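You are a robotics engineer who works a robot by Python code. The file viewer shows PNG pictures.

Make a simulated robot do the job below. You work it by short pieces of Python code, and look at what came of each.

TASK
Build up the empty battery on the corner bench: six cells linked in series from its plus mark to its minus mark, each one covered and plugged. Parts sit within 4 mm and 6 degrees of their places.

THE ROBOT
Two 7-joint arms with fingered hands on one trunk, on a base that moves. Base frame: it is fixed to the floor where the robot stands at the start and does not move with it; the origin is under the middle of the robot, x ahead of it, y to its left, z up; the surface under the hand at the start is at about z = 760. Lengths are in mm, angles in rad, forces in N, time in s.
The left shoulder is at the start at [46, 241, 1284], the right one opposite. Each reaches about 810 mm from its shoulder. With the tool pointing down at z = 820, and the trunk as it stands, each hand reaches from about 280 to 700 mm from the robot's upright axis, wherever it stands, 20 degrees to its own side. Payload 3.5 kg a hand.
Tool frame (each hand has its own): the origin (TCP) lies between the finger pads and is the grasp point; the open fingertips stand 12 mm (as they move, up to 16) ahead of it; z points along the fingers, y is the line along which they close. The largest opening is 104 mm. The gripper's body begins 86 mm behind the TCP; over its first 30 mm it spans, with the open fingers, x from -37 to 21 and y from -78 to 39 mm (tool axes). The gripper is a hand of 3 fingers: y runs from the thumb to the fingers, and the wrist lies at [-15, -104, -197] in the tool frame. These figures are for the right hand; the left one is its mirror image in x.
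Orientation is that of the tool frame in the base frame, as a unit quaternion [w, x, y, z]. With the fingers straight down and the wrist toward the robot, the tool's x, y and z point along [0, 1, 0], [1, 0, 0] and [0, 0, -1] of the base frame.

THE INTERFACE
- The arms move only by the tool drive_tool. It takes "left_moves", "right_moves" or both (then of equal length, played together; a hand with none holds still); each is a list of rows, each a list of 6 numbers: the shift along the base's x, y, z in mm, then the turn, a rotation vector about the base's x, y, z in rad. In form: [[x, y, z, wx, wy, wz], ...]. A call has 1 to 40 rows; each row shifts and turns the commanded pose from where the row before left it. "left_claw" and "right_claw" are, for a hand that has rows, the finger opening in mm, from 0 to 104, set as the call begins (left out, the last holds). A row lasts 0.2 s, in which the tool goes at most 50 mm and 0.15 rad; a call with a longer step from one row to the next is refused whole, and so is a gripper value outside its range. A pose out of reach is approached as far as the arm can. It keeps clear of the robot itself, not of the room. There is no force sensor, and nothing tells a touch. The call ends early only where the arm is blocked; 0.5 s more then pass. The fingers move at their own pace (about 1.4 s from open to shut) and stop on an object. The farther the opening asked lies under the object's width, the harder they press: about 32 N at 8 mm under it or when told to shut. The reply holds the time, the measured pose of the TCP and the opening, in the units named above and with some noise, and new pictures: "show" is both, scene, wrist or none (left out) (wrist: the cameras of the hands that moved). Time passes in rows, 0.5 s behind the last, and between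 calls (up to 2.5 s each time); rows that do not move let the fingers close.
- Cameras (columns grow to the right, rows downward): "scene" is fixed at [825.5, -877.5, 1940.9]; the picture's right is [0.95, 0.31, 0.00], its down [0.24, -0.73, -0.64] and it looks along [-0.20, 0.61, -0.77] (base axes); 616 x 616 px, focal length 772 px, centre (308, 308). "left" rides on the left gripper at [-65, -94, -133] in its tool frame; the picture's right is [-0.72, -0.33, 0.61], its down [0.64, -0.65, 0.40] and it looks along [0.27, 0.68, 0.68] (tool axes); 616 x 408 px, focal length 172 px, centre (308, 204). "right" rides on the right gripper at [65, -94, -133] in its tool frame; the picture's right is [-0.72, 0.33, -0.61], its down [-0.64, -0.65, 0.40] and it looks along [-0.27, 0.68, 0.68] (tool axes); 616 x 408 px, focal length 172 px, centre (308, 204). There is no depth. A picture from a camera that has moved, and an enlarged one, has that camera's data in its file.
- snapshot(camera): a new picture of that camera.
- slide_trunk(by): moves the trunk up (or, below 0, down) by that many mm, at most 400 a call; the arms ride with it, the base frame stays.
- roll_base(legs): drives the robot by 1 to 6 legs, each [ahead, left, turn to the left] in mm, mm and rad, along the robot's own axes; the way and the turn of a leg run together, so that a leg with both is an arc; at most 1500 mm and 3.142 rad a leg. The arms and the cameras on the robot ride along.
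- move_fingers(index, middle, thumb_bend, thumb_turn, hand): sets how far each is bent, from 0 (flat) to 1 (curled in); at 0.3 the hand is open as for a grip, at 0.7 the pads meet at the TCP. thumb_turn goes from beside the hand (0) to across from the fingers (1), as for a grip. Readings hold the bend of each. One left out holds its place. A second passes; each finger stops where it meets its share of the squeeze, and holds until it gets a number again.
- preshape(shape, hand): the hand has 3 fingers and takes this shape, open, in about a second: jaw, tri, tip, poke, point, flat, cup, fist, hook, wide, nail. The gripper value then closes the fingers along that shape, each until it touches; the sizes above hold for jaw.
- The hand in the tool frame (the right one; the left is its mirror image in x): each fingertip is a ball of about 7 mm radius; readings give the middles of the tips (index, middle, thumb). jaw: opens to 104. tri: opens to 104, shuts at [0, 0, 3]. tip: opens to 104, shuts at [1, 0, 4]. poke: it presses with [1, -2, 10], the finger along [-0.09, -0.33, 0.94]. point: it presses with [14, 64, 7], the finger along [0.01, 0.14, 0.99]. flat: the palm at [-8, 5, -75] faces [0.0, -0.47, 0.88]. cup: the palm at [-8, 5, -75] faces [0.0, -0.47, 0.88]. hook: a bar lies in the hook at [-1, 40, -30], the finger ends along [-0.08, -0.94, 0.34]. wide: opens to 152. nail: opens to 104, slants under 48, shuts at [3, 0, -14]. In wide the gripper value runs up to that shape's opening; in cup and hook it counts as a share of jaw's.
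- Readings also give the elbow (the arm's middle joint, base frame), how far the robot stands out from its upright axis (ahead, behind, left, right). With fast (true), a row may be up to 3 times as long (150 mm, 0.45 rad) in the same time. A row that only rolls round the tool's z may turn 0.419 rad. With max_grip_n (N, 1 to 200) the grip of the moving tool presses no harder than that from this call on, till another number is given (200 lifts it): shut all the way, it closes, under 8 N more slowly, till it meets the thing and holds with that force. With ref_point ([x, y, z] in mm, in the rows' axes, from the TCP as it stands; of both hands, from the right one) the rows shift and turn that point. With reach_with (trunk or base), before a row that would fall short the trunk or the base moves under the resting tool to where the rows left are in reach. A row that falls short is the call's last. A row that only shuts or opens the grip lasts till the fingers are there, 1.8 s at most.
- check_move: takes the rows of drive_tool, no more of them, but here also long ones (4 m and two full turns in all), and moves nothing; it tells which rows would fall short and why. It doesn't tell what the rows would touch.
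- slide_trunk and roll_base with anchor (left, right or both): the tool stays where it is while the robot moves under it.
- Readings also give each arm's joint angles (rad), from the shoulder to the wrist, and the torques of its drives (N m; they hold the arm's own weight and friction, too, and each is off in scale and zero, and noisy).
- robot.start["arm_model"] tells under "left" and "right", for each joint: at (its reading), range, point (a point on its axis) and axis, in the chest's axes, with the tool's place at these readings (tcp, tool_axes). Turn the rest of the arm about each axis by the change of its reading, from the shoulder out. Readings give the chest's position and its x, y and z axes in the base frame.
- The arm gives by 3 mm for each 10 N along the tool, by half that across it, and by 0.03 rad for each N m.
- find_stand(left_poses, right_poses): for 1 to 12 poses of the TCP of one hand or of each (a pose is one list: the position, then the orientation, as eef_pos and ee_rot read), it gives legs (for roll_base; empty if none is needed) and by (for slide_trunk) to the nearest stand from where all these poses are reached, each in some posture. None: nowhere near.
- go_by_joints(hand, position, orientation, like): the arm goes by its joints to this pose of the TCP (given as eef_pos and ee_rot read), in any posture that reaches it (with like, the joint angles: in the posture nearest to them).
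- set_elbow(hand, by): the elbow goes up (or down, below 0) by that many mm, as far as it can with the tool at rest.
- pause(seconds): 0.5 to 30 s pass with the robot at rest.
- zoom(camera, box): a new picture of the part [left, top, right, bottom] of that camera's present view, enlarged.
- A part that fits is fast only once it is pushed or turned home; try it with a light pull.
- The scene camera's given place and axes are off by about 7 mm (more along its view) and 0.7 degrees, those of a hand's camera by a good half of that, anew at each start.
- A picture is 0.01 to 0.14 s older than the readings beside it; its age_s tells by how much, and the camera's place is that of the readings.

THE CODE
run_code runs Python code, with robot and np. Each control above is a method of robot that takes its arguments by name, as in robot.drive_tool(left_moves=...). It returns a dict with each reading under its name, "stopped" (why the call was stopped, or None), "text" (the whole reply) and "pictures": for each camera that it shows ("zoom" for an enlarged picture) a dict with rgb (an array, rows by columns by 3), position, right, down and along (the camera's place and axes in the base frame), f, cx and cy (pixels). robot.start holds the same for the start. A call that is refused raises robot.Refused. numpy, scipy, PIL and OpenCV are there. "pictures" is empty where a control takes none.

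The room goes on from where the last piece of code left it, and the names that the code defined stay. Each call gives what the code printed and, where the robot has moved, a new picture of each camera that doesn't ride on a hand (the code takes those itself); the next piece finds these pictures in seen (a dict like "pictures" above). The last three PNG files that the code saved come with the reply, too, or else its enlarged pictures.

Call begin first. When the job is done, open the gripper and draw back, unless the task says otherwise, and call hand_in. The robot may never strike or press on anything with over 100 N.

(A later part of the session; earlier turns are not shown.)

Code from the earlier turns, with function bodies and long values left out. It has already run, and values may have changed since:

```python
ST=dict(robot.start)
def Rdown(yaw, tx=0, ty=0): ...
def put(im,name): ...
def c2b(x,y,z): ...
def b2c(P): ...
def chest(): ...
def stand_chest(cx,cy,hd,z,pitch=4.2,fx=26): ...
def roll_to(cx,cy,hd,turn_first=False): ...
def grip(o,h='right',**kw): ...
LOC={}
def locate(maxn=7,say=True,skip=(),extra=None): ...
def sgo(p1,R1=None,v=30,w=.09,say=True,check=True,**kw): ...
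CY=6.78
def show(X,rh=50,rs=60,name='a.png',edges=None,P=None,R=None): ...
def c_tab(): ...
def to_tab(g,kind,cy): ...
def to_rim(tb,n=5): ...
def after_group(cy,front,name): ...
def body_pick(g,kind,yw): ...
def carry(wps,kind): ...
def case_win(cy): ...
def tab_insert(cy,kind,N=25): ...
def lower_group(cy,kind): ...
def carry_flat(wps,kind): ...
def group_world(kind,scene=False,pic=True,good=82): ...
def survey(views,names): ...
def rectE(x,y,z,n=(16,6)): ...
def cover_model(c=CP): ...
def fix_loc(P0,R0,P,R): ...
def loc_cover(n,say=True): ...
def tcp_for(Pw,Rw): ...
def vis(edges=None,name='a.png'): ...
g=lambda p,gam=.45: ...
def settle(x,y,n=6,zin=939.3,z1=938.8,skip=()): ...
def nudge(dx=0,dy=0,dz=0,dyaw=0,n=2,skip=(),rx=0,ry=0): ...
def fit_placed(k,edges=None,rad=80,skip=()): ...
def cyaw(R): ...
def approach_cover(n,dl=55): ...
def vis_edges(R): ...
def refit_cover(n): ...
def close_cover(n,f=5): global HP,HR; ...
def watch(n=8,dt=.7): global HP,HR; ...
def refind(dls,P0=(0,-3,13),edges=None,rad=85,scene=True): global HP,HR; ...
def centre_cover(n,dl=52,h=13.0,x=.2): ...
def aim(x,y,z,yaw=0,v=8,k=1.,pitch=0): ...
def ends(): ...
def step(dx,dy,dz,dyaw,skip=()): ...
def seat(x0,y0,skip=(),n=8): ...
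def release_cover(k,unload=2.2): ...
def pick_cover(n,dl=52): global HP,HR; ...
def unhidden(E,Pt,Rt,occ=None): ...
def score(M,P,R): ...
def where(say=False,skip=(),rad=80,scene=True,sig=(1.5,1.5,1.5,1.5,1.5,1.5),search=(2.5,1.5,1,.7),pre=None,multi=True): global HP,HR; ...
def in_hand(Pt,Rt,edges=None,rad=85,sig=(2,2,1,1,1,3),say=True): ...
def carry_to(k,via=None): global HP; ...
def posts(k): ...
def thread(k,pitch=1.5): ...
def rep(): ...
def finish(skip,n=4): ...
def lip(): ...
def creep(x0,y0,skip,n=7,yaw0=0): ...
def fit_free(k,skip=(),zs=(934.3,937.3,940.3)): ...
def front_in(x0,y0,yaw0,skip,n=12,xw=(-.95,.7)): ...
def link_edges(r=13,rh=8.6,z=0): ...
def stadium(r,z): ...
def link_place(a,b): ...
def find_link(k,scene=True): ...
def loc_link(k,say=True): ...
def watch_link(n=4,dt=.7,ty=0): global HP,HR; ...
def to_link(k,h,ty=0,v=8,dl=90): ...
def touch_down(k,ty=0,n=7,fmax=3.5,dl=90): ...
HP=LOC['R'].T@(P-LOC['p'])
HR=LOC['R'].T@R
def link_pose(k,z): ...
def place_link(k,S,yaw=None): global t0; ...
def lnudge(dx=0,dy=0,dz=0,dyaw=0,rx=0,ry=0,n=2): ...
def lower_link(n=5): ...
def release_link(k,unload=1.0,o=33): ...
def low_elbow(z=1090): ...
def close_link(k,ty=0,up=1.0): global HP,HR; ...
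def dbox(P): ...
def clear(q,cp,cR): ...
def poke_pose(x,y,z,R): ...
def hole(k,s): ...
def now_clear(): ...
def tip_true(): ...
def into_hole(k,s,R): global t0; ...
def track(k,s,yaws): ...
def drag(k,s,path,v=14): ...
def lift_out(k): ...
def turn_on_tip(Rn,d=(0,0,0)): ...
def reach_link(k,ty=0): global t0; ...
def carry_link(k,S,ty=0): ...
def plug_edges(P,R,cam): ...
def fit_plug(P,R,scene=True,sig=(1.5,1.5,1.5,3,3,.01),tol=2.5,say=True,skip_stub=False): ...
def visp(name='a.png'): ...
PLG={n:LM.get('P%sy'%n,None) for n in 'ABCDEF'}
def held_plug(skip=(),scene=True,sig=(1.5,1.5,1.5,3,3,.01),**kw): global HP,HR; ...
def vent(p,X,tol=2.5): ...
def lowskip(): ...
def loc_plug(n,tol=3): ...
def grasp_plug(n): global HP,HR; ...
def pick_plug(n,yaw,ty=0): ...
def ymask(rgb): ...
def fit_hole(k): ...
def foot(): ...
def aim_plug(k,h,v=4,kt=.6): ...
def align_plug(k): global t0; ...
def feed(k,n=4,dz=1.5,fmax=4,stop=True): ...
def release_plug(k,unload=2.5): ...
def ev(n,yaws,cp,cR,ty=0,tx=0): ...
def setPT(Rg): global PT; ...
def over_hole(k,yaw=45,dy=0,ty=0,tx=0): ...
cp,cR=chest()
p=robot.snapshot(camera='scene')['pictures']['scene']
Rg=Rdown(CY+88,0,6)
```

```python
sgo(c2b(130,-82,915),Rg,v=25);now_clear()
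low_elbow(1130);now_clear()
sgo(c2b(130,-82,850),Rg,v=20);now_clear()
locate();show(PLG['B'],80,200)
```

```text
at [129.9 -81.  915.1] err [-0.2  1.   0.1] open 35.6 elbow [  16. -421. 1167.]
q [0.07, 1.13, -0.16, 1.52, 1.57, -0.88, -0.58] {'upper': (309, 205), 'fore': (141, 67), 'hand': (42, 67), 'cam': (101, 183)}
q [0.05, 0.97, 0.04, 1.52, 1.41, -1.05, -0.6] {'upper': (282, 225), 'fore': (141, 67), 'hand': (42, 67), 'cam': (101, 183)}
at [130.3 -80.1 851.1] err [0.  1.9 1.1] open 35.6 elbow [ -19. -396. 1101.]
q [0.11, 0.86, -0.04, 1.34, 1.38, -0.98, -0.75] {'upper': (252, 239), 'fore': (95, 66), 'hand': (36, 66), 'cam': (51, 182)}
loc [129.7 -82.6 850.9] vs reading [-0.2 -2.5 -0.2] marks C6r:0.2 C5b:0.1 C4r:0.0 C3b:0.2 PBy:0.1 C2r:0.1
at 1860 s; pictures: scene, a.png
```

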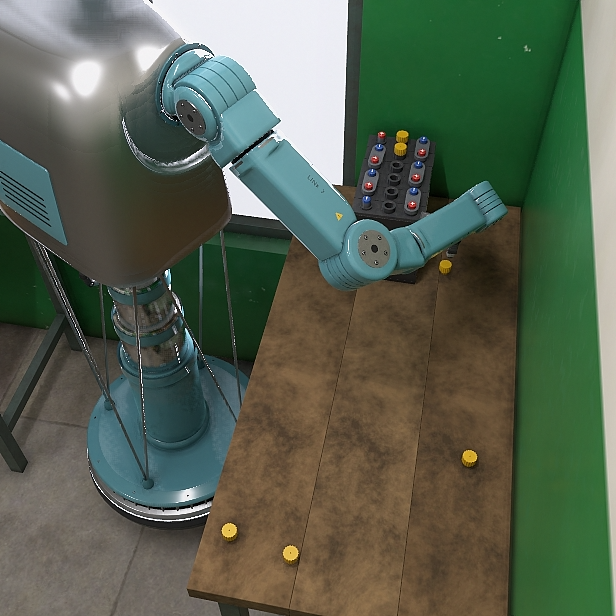

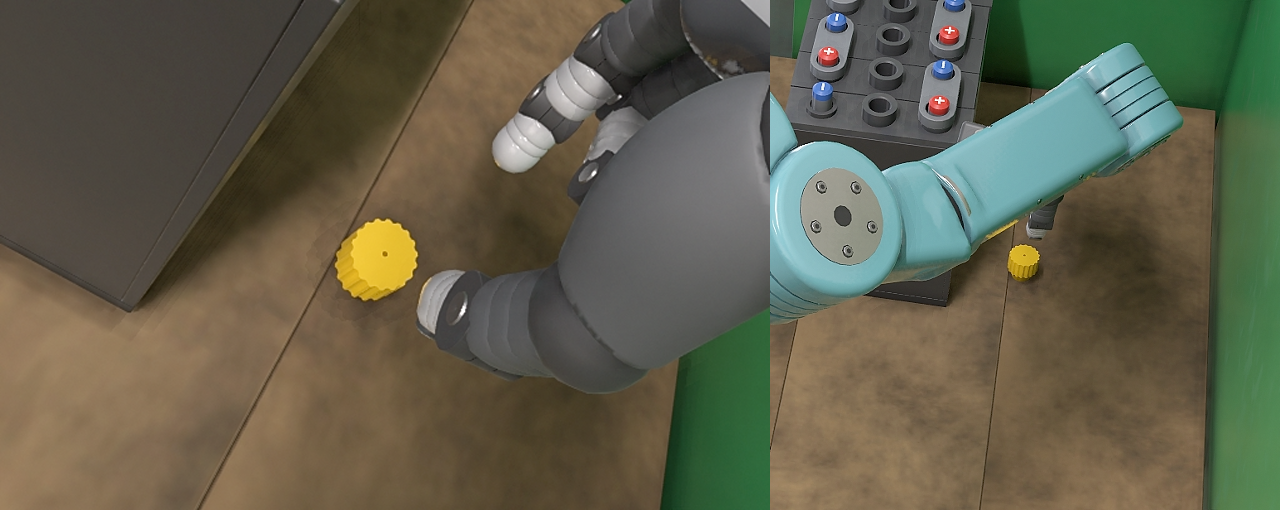

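```python
USE_SCENE=False
def held_plug(skip=(),scene=True,sig=(1.5,1.5,1.5,3,3,.01),**kw):
    global HP,HR
    locate(say=False,skip=skip)
    P,R=fit_plug(LOC['p']+LOC['R']@HP,LOC['R']@HR,scene=scene and USE_SCENE,sig=sig,**kw)
    HP=LOC['R'].T@(P-LOC['p']);HR=LOC['R'].T@R;print('     HP',HP.round(2),ST['right_fingertips'][0],ST['right_fingertips'][2])
    return P,R
pick_plug('B',88,ty=6)
```

```text
at [130.  -84.1 824. ] err [ 0.4 -1.2  0. ] open 35.6 elbow [ -26. -383. 1090.]
q [0.13, 0.82, -0.06, 1.24, 1.4, -0.96, -0.85] {'upper': (240, 245), 'fore': (84, 65), 'hand': (36, 65), 'cam': (43, 181)}
plug in tool [ 1.7  9.4 39.9] shift [-0.7 -1.4  0. ] n 0
plug in tool [-0.7 -1.7 14.1] shift [-0.1 -0.5  0. ] n 0
q [0.19, 0.73, -0.1, 1.1, 1.38, -0.9, -0.96] {'upper': (213, 256), 'fore': (59, 72), 'hand': (30, 72), 'cam': (32, 188)}
plug in tool [ 1.   1.2 -1.3] shift [-0.5 -1.2  0. ] n 0
plug in tool [ 0.8  0.2 -2.2] shift [ 0.1 -1.1  0. ] n 0
open 27.9 [[0.7, 20.8, 3.7], [-9.3, -3.4, -46.8], [-0.2, -21.3, 3.2]] [0.59, 0.93, 0.59, 1.0]
open 25.9 [[0.1, 19.6, 3.8], [-9.3, -3.4, -46.8], [0.3, -20.4, 3.4]] [0.59, 0.93, 0.6, 1.0]
open 21.9 [[0.1, 18.4, 3.6], [-9.6, -4.5, -47.5], [-0.1, -17.3, 2.7]] [0.62, 0.93, 0.61, 1.0]
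open 20.2 [[0.4, 15.4, 4.2], [-8.0, -3.8, -54.8], [-0.2, -17.4, 2.3]] [0.63, 0.98, 0.62, 1.0]
  plug top [124.01, -76.08, 784.62] foot [124.27, -75.95, 760.62] tilt [-0.6 -0.3] vents 1 score 23/35
     HP [ 0.8 -0.3 -2.2] [0.4, 15.4, 4.2] [0.0, -16.8, 0.9]
  plug top [124.09, -76.06, 799.0] foot [124.44, -75.98, 775.0] tilt [-0.8 -0.2] vents 1 score 20/34
     HP [ 0.9 -0.4 -2.4] [0.4, 15.4, 4.2] [0.0, -16.8, 0.9]
  plug top [123.97, -75.96, 799.26] foot [124.31, -75.91, 775.26] tilt [-0.8 -0.1] vents 1 score 20/34
     HP [ 1.  -0.5 -2.5] [0.4, 15.4, 4.2] [0.0, -16.8, 0.9]
at 1870 s; pictures: scene, a.png
```

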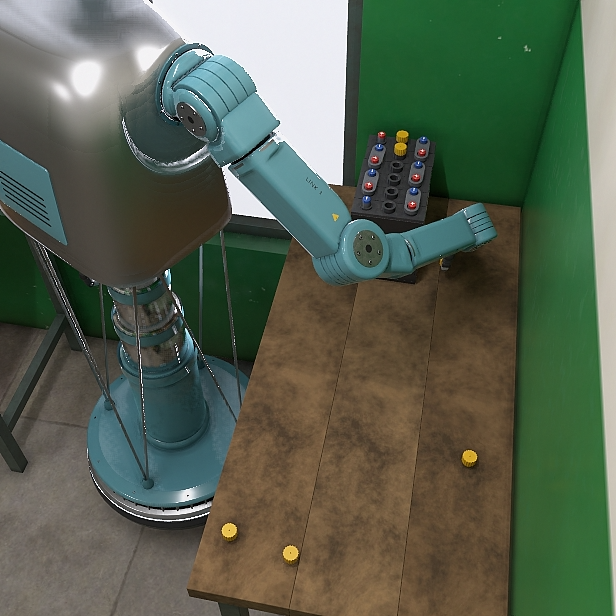

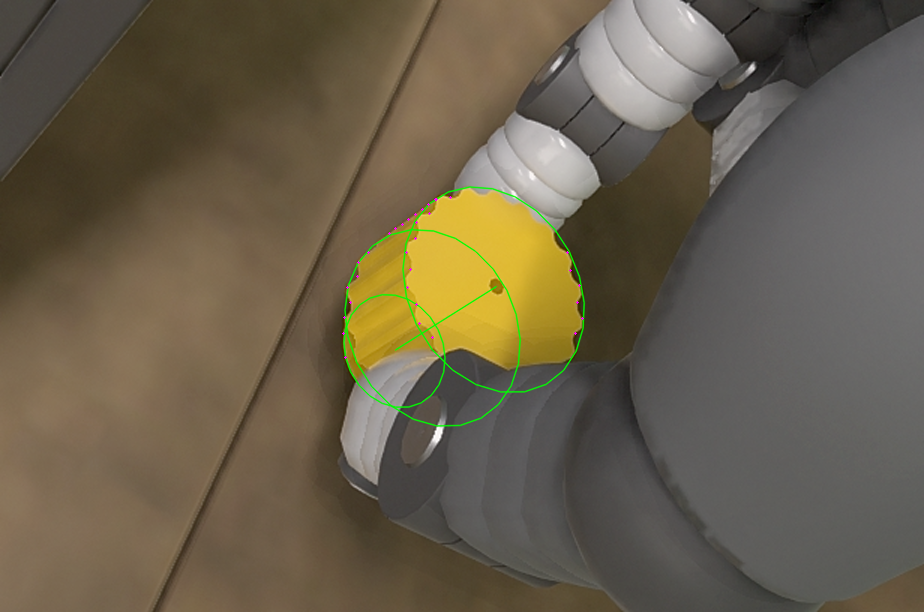

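```python
sgo(c2b(130,-80,880),v=25);now_clear()
sgo(c2b(132,-80,1005),v=30);now_clear()
roll_to(-482,-266,33);now_clear()
USE_SCENE=True
sgo(c2b(40,-150,1010),Rdown(CY+48,0,6),v=35,w=.08);now_clear();low_elbow(1130)
over_hole(3,45,ty=6);visp()
```

```text
at [130.2 -79.9 879.2] err [ 0.2  0.1 -0.8] open 19.5 elbow [ -11. -404. 1115.]
q [0.09, 0.91, -0.01, 1.43, 1.38, -1.01, -0.67] {'upper': (265, 233), 'fore': (114, 67), 'hand': (39, 67), 'cam': (70, 182)}
at [ 132.5  -80.8 1005.5] err [ 0.6 -0.7  0.5] open 21.2 elbow [  13. -425. 1169.]
q [0.06, 1.11, 0.14, 1.66, 1.47, -1.18, -0.43] {'upper': (310, 205), 'fore': (219, 65), 'hand': (90, 65), 'cam': (184, 181)}
base [-482.8 -268.2] hd 33.0 R [ 125.6 -416.9 1004.3] L [-618.1   33.   510.1]
q [0.06, 1.11, 0.14, 1.66, 1.47, -1.18, -0.43] {'upper': (471, 363), 'fore': (422, 127), 'hand': (274, 101), 'cam': (381, 229)}
at [  39.9 -151.2 1010.7] err [ 0.1 -1.2  0.7] open 19.9 elbow [ -95. -492. 1095.]
q [0.63, 0.59, -0.51, 1.93, 0.67, -1.43, 0.45] {'upper': (338, 317), 'fore': (232, 231), 'hand': (78, 184), 'cam': (191, 320)}
at [   0.    19.7 1000.2] err [-0.1 -0.1  0.5] open 19.9 elbow [-111. -332. 1102.]
q [0.86, 0.12, -0.75, 1.49, 0.36, -1.4, 0.6] {'upper': (204, 333), 'fore': (160, 186), 'hand': (64, 97), 'cam': (175, 143)}
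  plug top [0.1, 18.78, 1001.28] foot [-0.96, 18.64, 977.31] tilt [2.5 0.3] vents 2 score 71/127
     HP [ 0.1  0.6 -0.9] [-0.3, 15.9, 4.2] [-0.2, -17.3, 3.5]
hole 3 [-0.86, 18.7, 946.05] moved [-0.1 -1.2 -0.2] score 79 119
at 1881 s; pictures: scene, b.png, a.png
```

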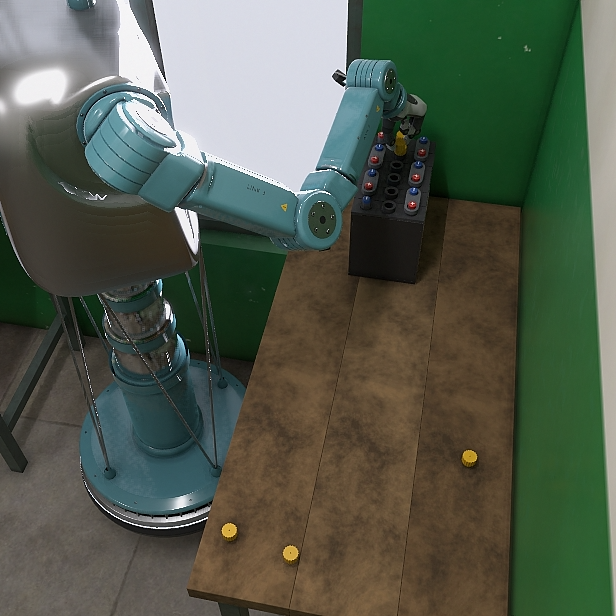

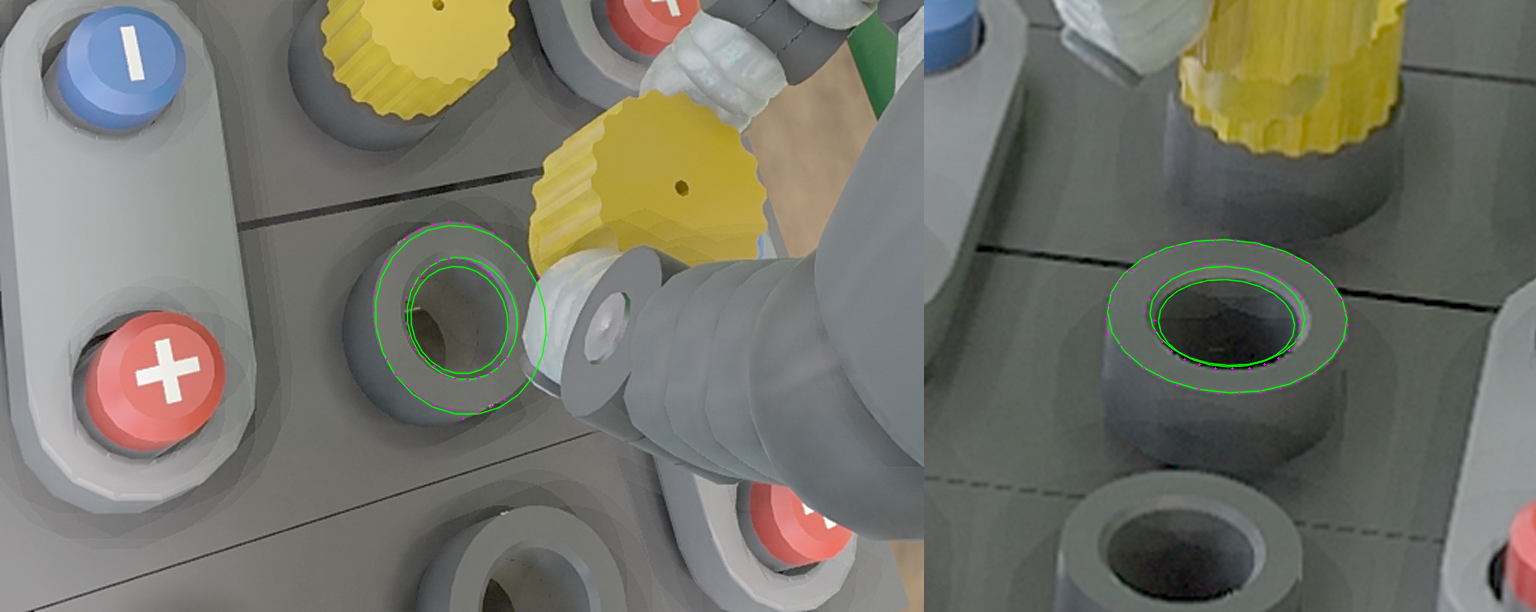

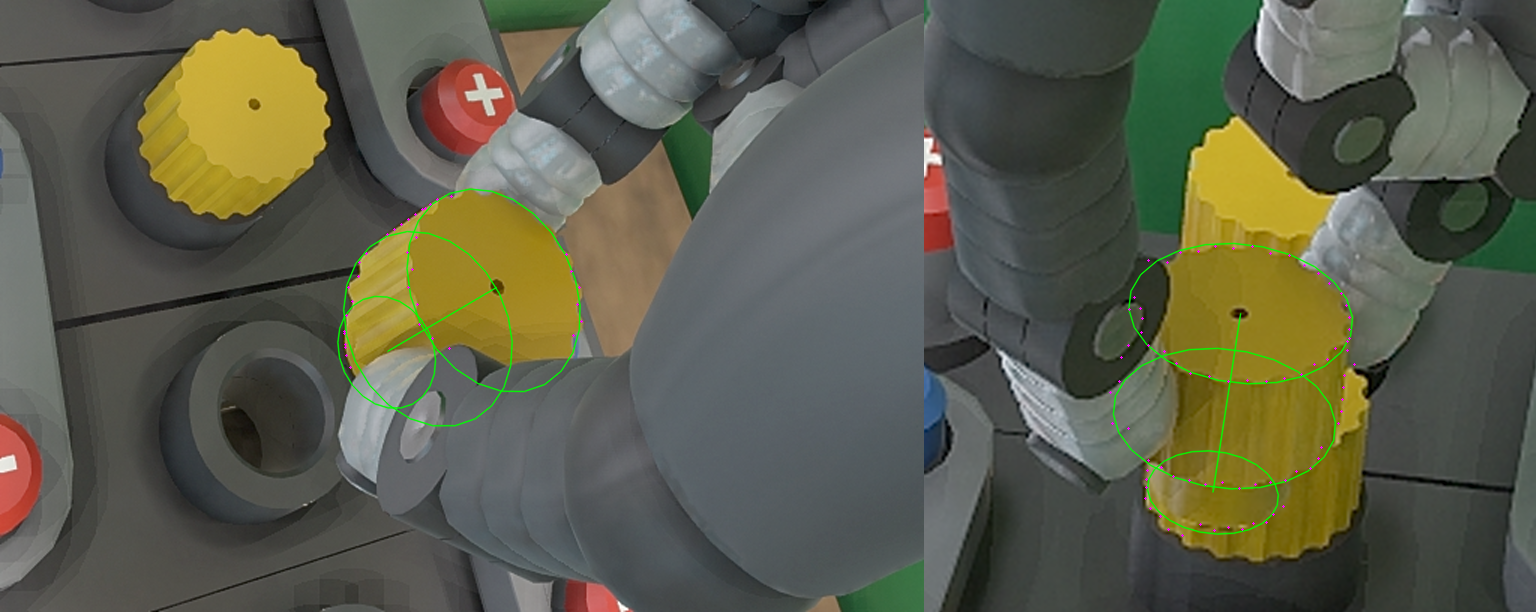

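```python
align_plug(3);visp()
```

```text
plug top [-0.75, 19.54, 979.05] foot [-0.53, 19.81, 955.05] tilt [-0.5 -0.6] vents 2 score 74/123
     HP [ 0.2  0.4 -1.1] [-0.3, 15.9, 4.2] [-0.2, -17.3, 3.5]
     foot-hole [0.3 1.1 9. ]
  plug top [-0.17, 17.99, 973.52] foot [0.01, 18.67, 949.53] tilt [-0.4 -1.6] vents 2 score 65/122
     HP [-0.5  0.5 -1.1] [-0.3, 15.9, 4.2] [-0.9, -16.8, 3.9]
     foot-hole [ 0.9 -0.   3.5]
  plug top [-0.14, 17.99, 973.44] foot [0.09, 18.7, 949.45] tilt [-0.6 -1.7] vents 2 score 66/122
     HP [-0.4  0.5 -1.1] [-0.3, 15.9, 4.2] [-0.9, -16.8, 3.9]
     foot-hole [0.9 0.  3.4]
  plug top [-1.07, 17.85, 973.31] foot [-0.76, 18.71, 949.33] tilt [-0.7 -2. ] vents 2 score 65/122
     HP [-0.5  0.5 -1.1] [-0.3, 15.9, 4.2] [-0.9, -16.8, 3.9]
     foot-hole [0.1 0.  3.3]
at 1885 s; pictures: scene, a.png
```

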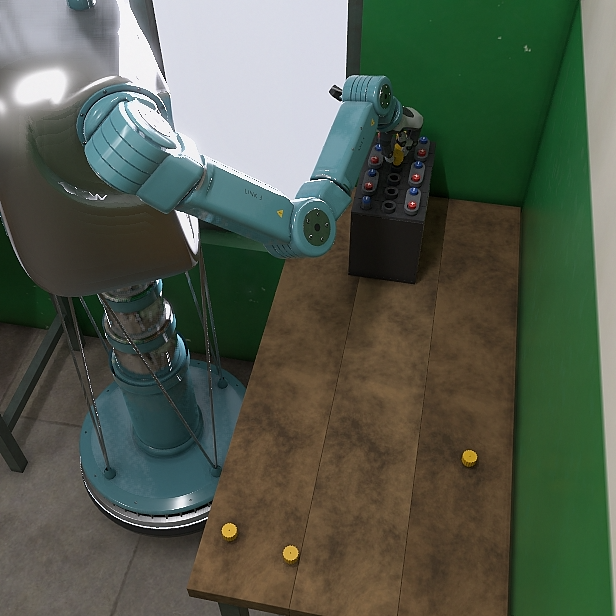

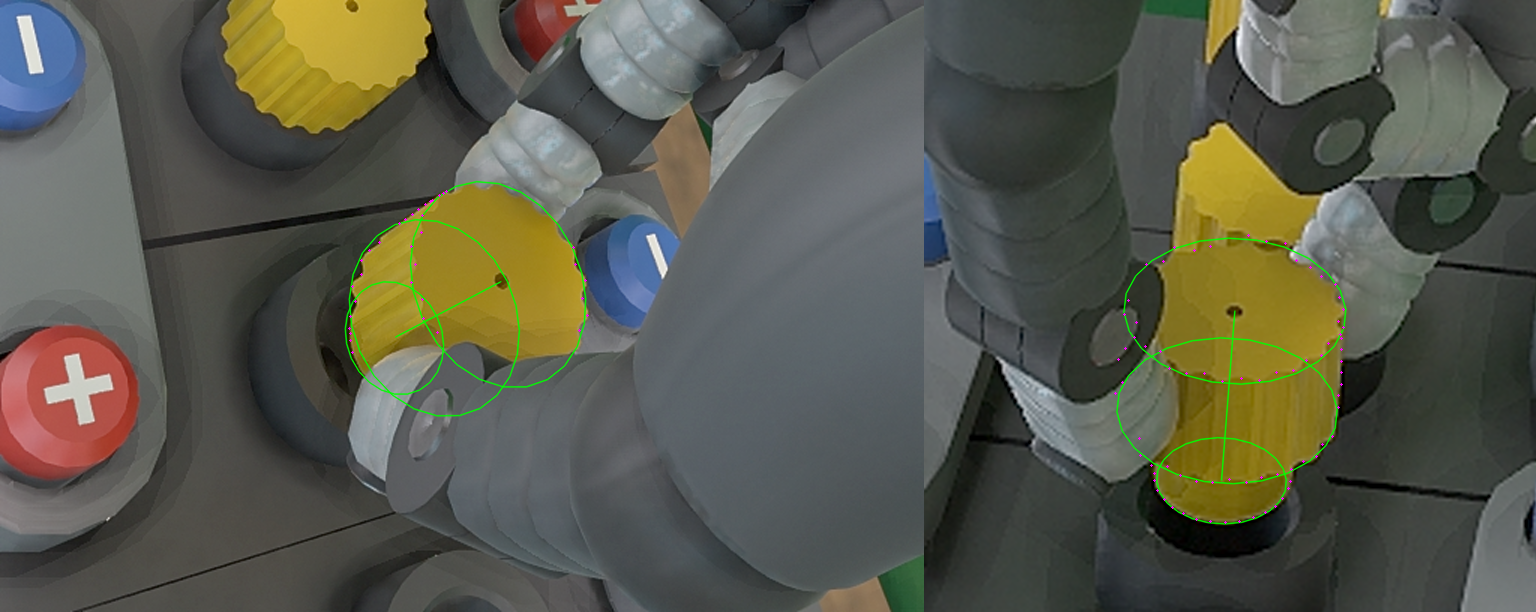

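```python
feed(3,14,dz=1.5,fmax=4.5)
```

```text
plug top [-2.49, 17.86, 971.11] foot [-2.35, 18.2, 947.12] tilt [-0.4 -0.8] vents 2 score 69/123
     HP [ 0.   0.5 -0.9] [-0.3, 15.9, 4.2] [-0.3, -16.8, 2.1]
     foot-hole [-1.5 -0.5  1.1] F [-0.1  0.1 -0. ]
  plug top [-0.82, 18.07, 970.37] foot [-0.74, 18.22, 946.37] tilt [-0.2 -0.4] vents 2 score 61/104
     HP [ 0.   0.4 -0.9] [-0.3, 15.9, 4.2] [-0.3, -16.8, 2.1]
     foot-hole [ 0.1 -0.5  0.3] F [ 0.1 -0.1  0.5]
  plug top [-1.26, 19.1, 968.45] foot [-0.97, 19.14, 944.45] tilt [-0.7 -0.1] vents 2 score 65/103
     HP [ 0.1  0.4 -0.9] [-0.3, 15.9, 4.2] [-0.3, -16.8, 2.1]
     foot-hole [-0.1  0.4 -1.6] F [-0.1 -0.1  0.2]
  plug top [-0.69, 19.22, 966.8] foot [-1.1, 19.01, 942.81] tilt [1.  0.5] vents 2 score 71/104
     HP [-0.1  0.7 -1.1] [-0.3, 15.9, 4.2] [0.1, -16.6, 2.3]
     foot-hole [-0.2  0.3 -3.2] F [-0.1 -0.3  0.5]
  plug top [-0.58, 19.13, 965.94] foot [-1.01, 18.9, 941.95] tilt [1.  0.6] vents 2 score 67/103
     HP [-0.2  0.7 -1.4] [-0.3, 15.9, 4.2] [-0.1, -16.2, 1.7]
     foot-hole [-0.1  0.2 -4.1] F [ 0.3 -0.1  0.2]
  plug top [-0.76, 18.84, 963.76] foot [-0.84, 18.81, 939.76] tilt [0.2 0.1] vents 2 score 61/103
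     HP [-0.2  0.6 -1.4] [-0.3, 15.9, 4.2] [-0.1, -16.2, 1.7]
     foot-hole [ 0.   0.1 -6.3] F [ 0.   0.6 -0.4]
  plug top [-0.37, 18.75, 962.3] foot [-1.0, 18.78, 938.31] tilt [ 1.5 -0.1] vents 2 score 70/103
     HP [-0.3  0.8 -1.2] [-0.3, 15.9, 4.2] [-0.1, -16.2, 1.7]
     foot-hole [-0.1  0.1 -7.7] F [ 0.2 -0.3  0.5]
  plug top [-0.43, 18.83, 960.76] foot [-1.0, 18.85, 936.77] tilt [ 1.4 -0. ] vents 2 score 65/103
     HP [-0.2  0.7 -1.2] [-0.3, 15.9, 4.2] [0.1, -16.3, 2.0]
     foot-hole [-0.1  0.1 -9.3] F [-0.  -0.4  0.5]
  plug top [-0.66, 18.79, 959.81] foot [-0.92, 18.71, 935.82] tilt [0.6 0.2] vents 2 score 65/104
     HP [-0.1  0.6 -1.3] [-0.3, 15.9, 4.2] [0.1, -16.3, 2.0]
     foot-hole [ -0.1   0.  -10.2] F [ 0.2 -0.3  0.5]
  plug top [-0.59, 19.13, 959.3] foot [-0.92, 19.11, 935.3] tilt [0.8 0. ] vents 2 score 64/103
     HP [-0.1  0.7 -1.7] [-0.3, 15.9, 4.2] [0.1, -16.3, 2.0]
     foot-hole [ -0.1   0.4 -10.8] F [-0.3 -0.5  3.6]
  plug top [-0.9, 19.39, 959.53] foot [-0.91, 19.36, 935.53] tilt [0.  0.1] vents 2 score 68/103
     HP [ 0.1  0.6 -2.1] [-0.3, 15.9, 4.2] [0.1, -16.3, 2.0]
     foot-hole [ -0.1   0.7 -10.5] F [-0.4  0.1  5. ]
at 1897 s; pictures: scene, a.png
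```

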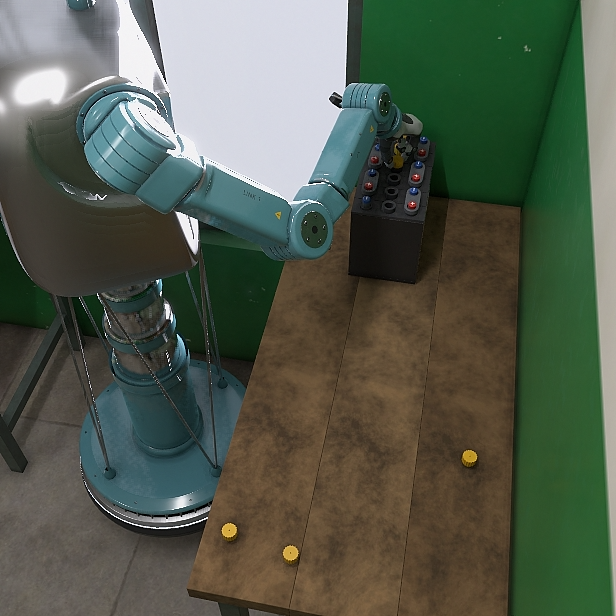

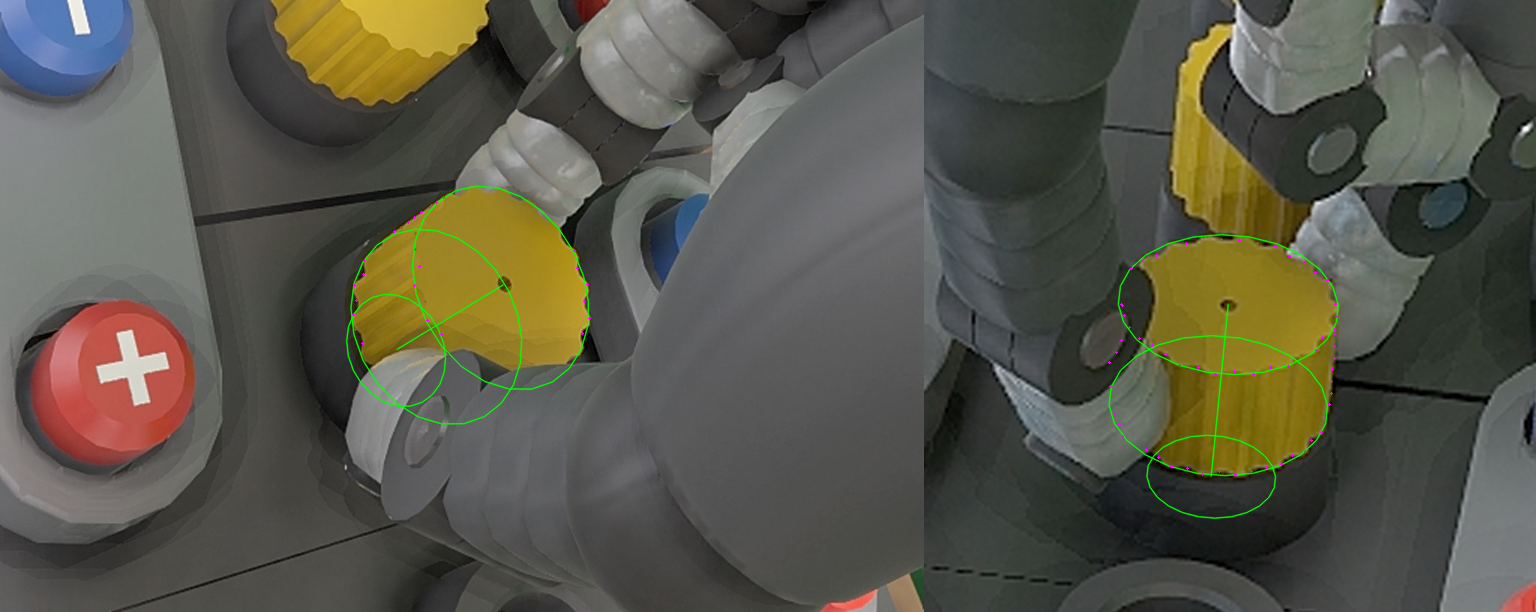

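```python
feed(3,1,dz=1.2);release_plug(3,3)
```

```text
plug top [-0.73, 19.45, 959.47] foot [-1.23, 19.43, 935.48] tilt [1.2 0. ] vents 2 score 62/103
     HP [-0.2  0.6 -2.2] [-0.3, 15.9, 4.2] [0.1, -16.3, 2.0]
     foot-hole [ -0.4   0.7 -10.6] F [-0.5 -2.3  6.9]
open 24.1 [[0.3, 19.6, 3.9], [-7.9, -2.7, -57.8], [-0.7, -19.1, 2.9]] [0.6, 1.0, 0.6, 1.0]
open 30.8 [[-0.2, 21.9, 4.4], [-9.3, -4.8, -47.6], [-0.5, -23.2, 3.1]] [0.58, 0.94, 0.58, 1.0]
at [  -1.6   -5.3 1001.2] err [-0.7  0.3 -0.6] open 31.0 elbow [-108. -361. 1094.]
  plug top [-0.8, 19.38, 959.53] foot [-0.95, 19.4, 935.53] tilt [ 0.4 -0.1] vents 2 score 114/140
fit x [0.01, -0.61, 0.16, 0.19, -0.09, 0.14] inliers 141/328 med 0.19
3 at [-0.64, 19.7, 934.02] rpy [0.41, -0.41, -0.06]
at 1903 s; pictures: scene, b.png, a.png
```

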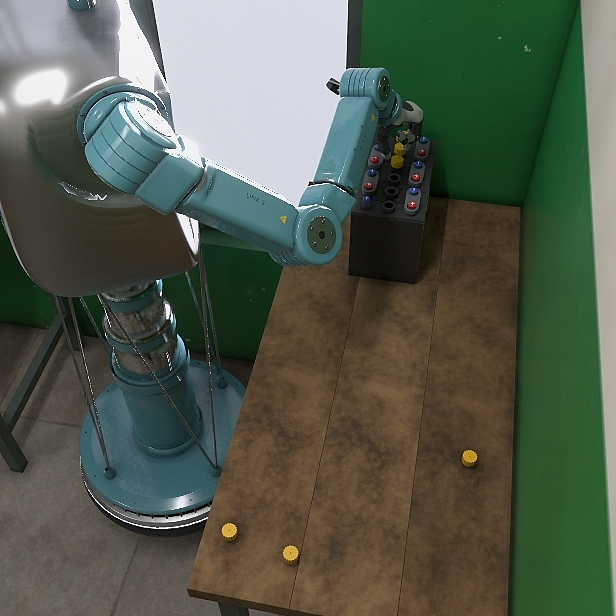

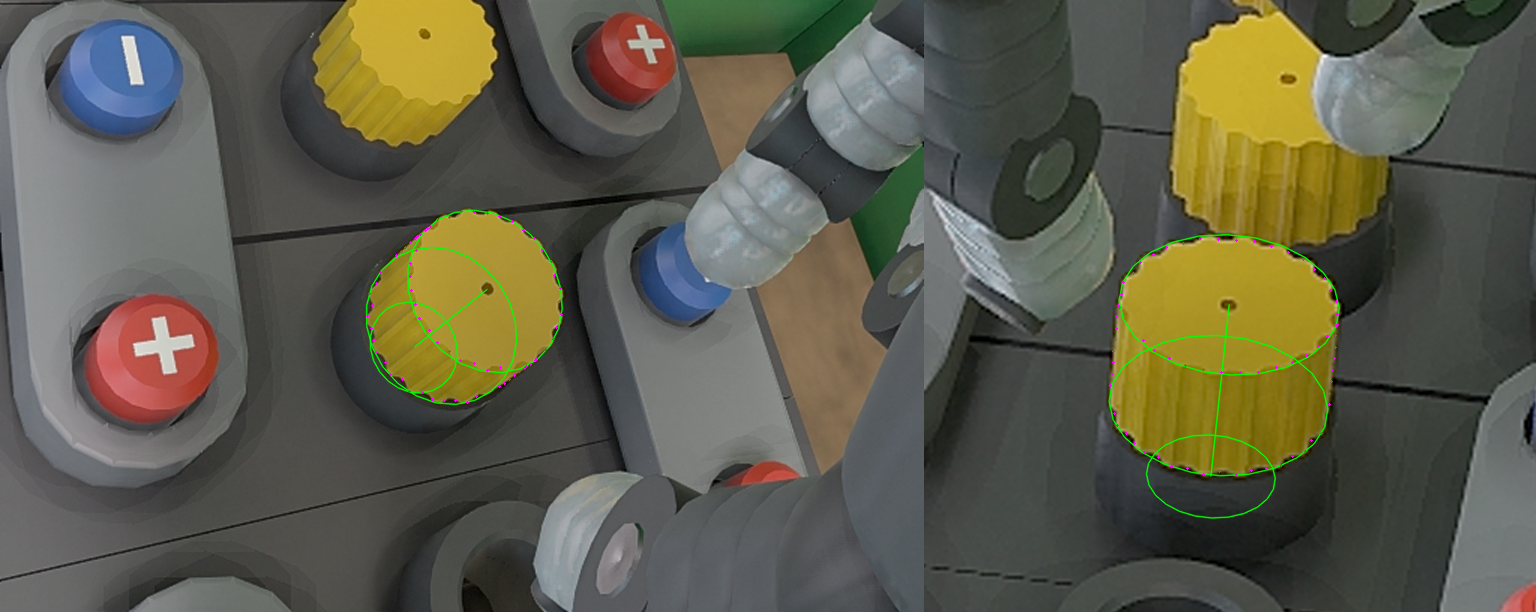

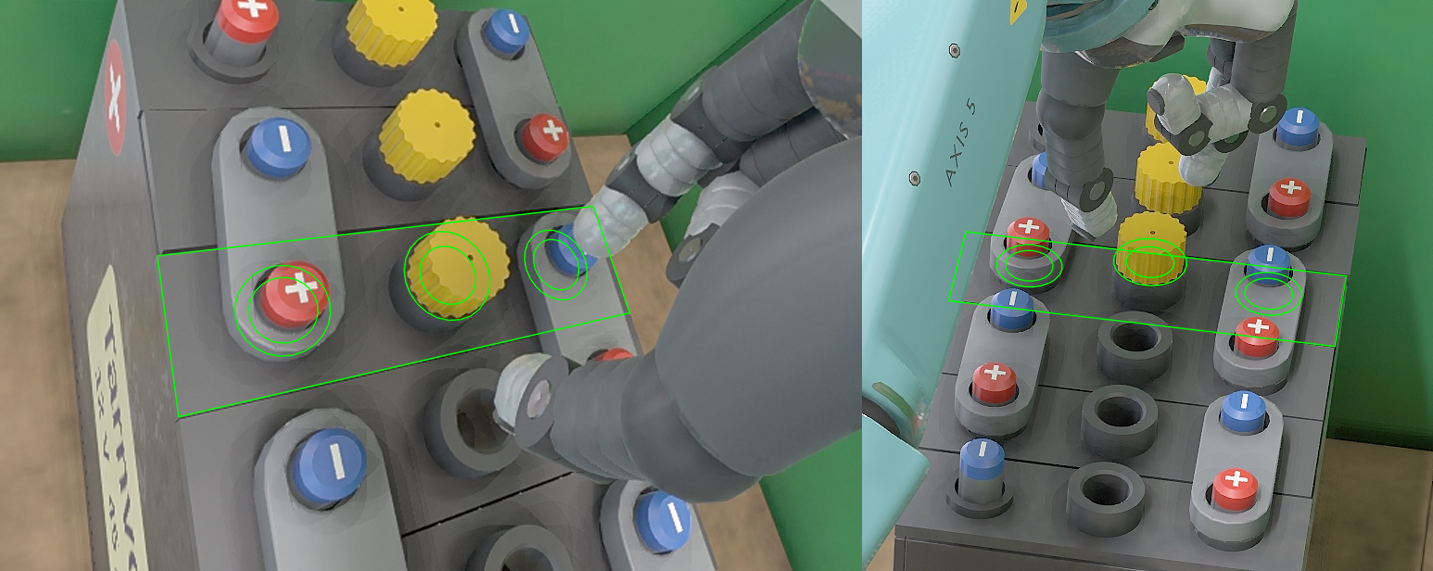

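```python
Rg=Rdown(CY-45);setPT(Rg)
sgo(c2b(50,-200,1010),Rdown(CY+25),v=40);grip(36,max_grip_n=7)
sgo(c2b(150,-450,910),Rdown(CY-25),v=40);now_clear();low_elbow(1100)
sgo(c2b(190,-506,865),Rg,v=30);now_clear()
locate();show(PLG['D'],90,200)
```

```text
at [  52.1 -199.4 1010.3] err [2.  0.8 0.3] open 31.0 elbow [-100. -503. 1090.]
open 35.1 [[0.1, 24.7, 4.4], [-9.0, -4.0, -47.2], [0.5, -26.2, 3.3]] [0.55, 0.93, 0.57, 1.0]
at [ 149.4 -449.3  911.7] err [-0.7  0.6  1.7] open 35.3 elbow [-155. -608. 1098.]
q [0.14, 0.84, -0.14, 1.77, 0.23, -1.47, 1.25] {'upper': (444, 377), 'fore': (286, 177), 'hand': (282, 81), 'cam': (213, 163)}
at [ 188.5 -506.   864.1] err [-1.5 -0.2 -0.9] open 35.3 elbow [-143. -576. 1084.]
q [0.27, 0.74, -0.13, 1.4, 0.12, -1.42, 1.39] {'upper': (417, 363), 'fore': (293, 123), 'hand': (293, 45), 'cam': (256, 83)}
loc [ 187.6 -507.8  863.8] vs reading [-0.6 -1.9 -0.3] marks PDy:0.0
at 1912 s; pictures: scene, a.png
```

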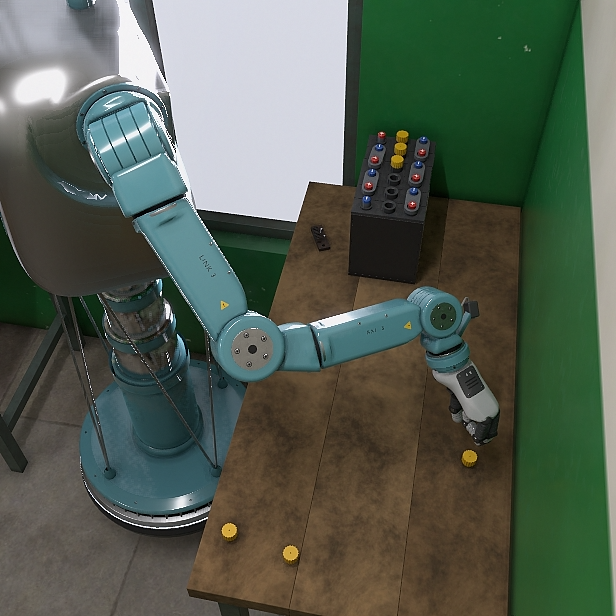

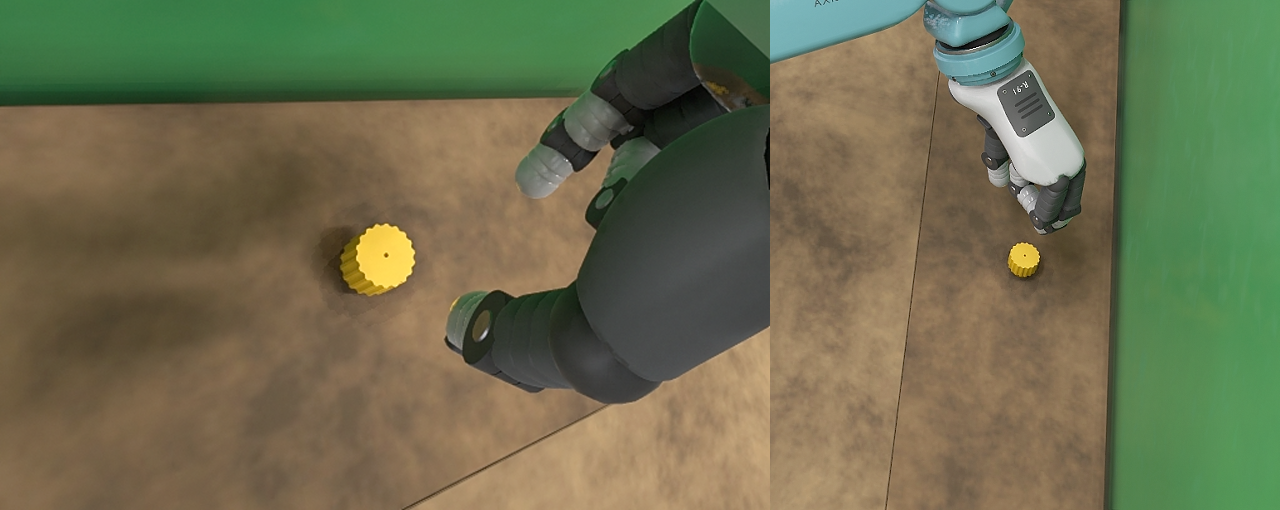

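```python
USE_SCENE=False
pick_plug('D',-45)
```

```text
at [ 194.5 -511.   823.9] err [ 1.4 -0.8 -0.7] open 35.3 elbow [-139. -561. 1076.]
q [0.31, 0.7, -0.19, 1.24, 0.09, -1.3, 1.41] {'upper': (403, 360), 'fore': (286, 118), 'hand': (286, 41), 'cam': (255, 78)}
plug in tool [ 8.9  4.  39.4] shift [-0.9 -1.8  0. ] n 0
plug in tool [-0.1 -0.7 15.1] shift [-0.7 -1.4  0. ] n 0
q [0.39, 0.63, -0.23, 1.0, 0.03, -1.14, 1.42] {'upper': (375, 352), 'fore': (279, 110), 'hand': (279, 32), 'cam': (256, 70)}
plug in tool [ 0.5 -0.1 -2.2] shift [-1.2 -2.   0. ] n 0
open 31.5 [[-0.1, 21.4, 3.8], [-9.0, -4.0, -47.2], [-0.5, -21.8, 1.5]] [0.58, 0.93, 0.57, 1.0]
open 23.3 [[0.1, 20.0, 3.6], [-9.4, -3.8, -48.4], [0.6, -20.5, 3.1]] [0.59, 0.93, 0.61, 1.0]
open 21.3 [[0.6, 19.1, 4.2], [-9.3, -3.6, -47.1], [-0.2, -20.0, 2.7]] [0.6, 0.93, 0.61, 1.0]
open 16.0 [[1.2, 14.9, 4.3], [-8.9, -4.6, -49.4], [0.0, -18.3, 3.1]] [0.63, 0.94, 0.64, 1.0]
  plug top [202.42, -507.36, 784.18] foot [202.61, -508.25, 760.19] tilt [-0.4  2.1] vents 1 score 23/38
     HP [ 0.6 -1.1 -1.9] [-0.4, 15.9, 4.1] [-0.1, -16.6, 3.5]
  plug top [201.57, -507.11, 798.79] foot [201.28, -507.76, 774.8] tilt [0.7 1.6] vents 1 score 25/37
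     HP [ 0.5 -0.9 -1.4] [0.2, 15.9, 4.9] [-0.1, -16.6, 3.5]
  plug top [201.76, -507.04, 798.51] foot [201.46, -507.65, 774.52] tilt [0.7 1.5] vents 1 score 24/37
     HP [ 0.4 -0.8 -1.3] [0.2, 15.9, 4.9] [-0.1, -16.6, 3.5]
at 1922 s; pictures: scene, a.png
```

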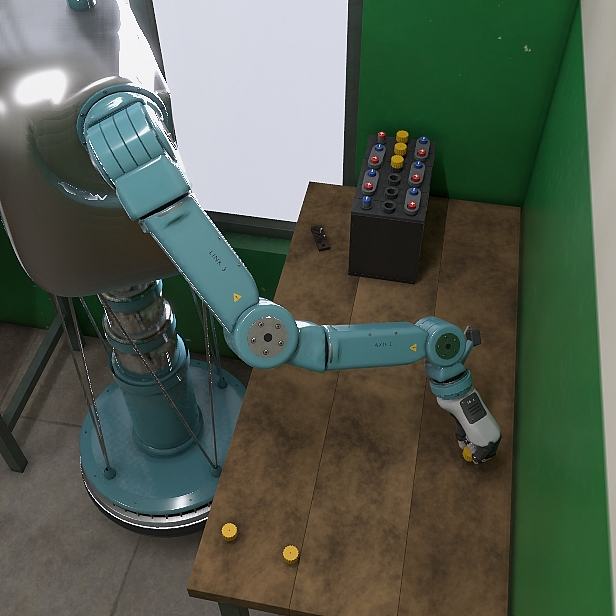

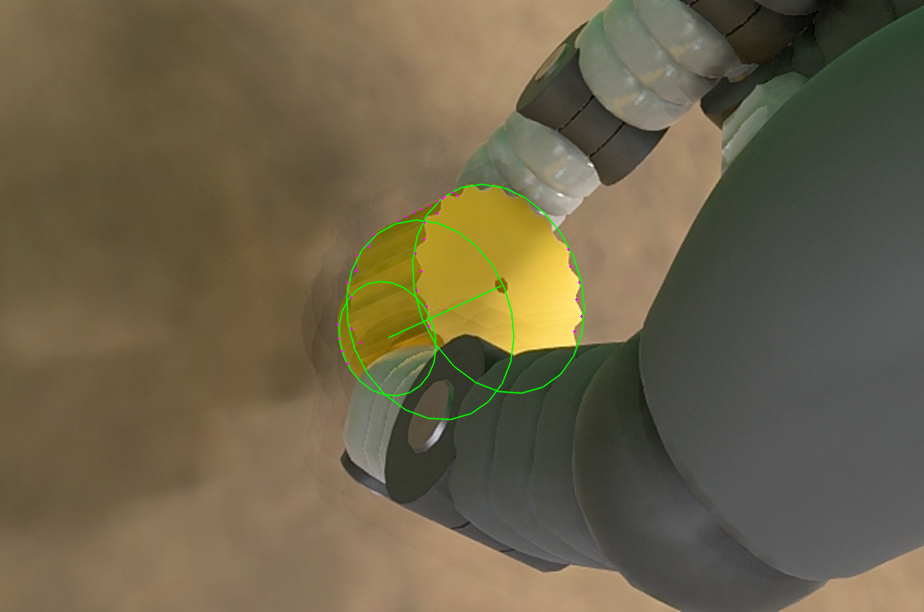

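```python
USE_SCENE=True
sgo(c2b(180,-495,860),v=25)
sgo(c2b(130,-360,930),Rdown(CY-5),v=35,w=.08);now_clear()
sgo(c2b(70,-210,1010),Rdown(CY+30),v=35,w=.08);now_clear();low_elbow(1120)
over_hole(4,45);visp()
```

```text
at [ 180.1 -494.9  859.6] err [ 0.1  0.1 -0.4] open 13.7 elbow [-144. -572. 1080.]
at [ 131.3 -360.9  930.1] err [ 1.4 -0.8  0.1] open 13.7 elbow [-142. -588. 1095.]
q [0.26, 0.82, -0.29, 1.88, 0.28, -1.45, 1.07] {'upper': (429, 363), 'fore': (250, 203), 'hand': (213, 103), 'cam': (169, 219)}
at [  68.7 -210.3 1010.8] err [-1.3 -0.4  0.8] open 13.6 elbow [ -99. -521. 1098.]
q [0.58, 0.68, -0.49, 2.02, 0.48, -1.56, 0.7] {'upper': (366, 321), 'fore': (246, 242), 'hand': (99, 162), 'cam': (188, 310)}
at [   0.9  -20.9 1000.2] err [ 0.9 -0.9 -0.8] open 13.6 elbow [-101. -365. 1101.]
q [0.84, 0.22, -0.8, 1.65, 0.34, -1.5, 0.62] {'upper': (226, 324), 'fore': (171, 214), 'hand': (67, 136), 'cam': (171, 174)}
  plug top [0.49, -21.9, 1001.11] foot [0.5, -22.17, 977.11] tilt [-0.   0.6] vents 2 score 62/126
     HP [ 0.2 -0.2 -0.3] [-0.2, 15.6, 5.1] [-0.1, -16.6, 3.5]
hole 4 [-0.92, -20.75, 946.02] moved [-0.2 -0.7 -0.3] score 92 132
at 1931 s; pictures: scene, b.png, a.png
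```

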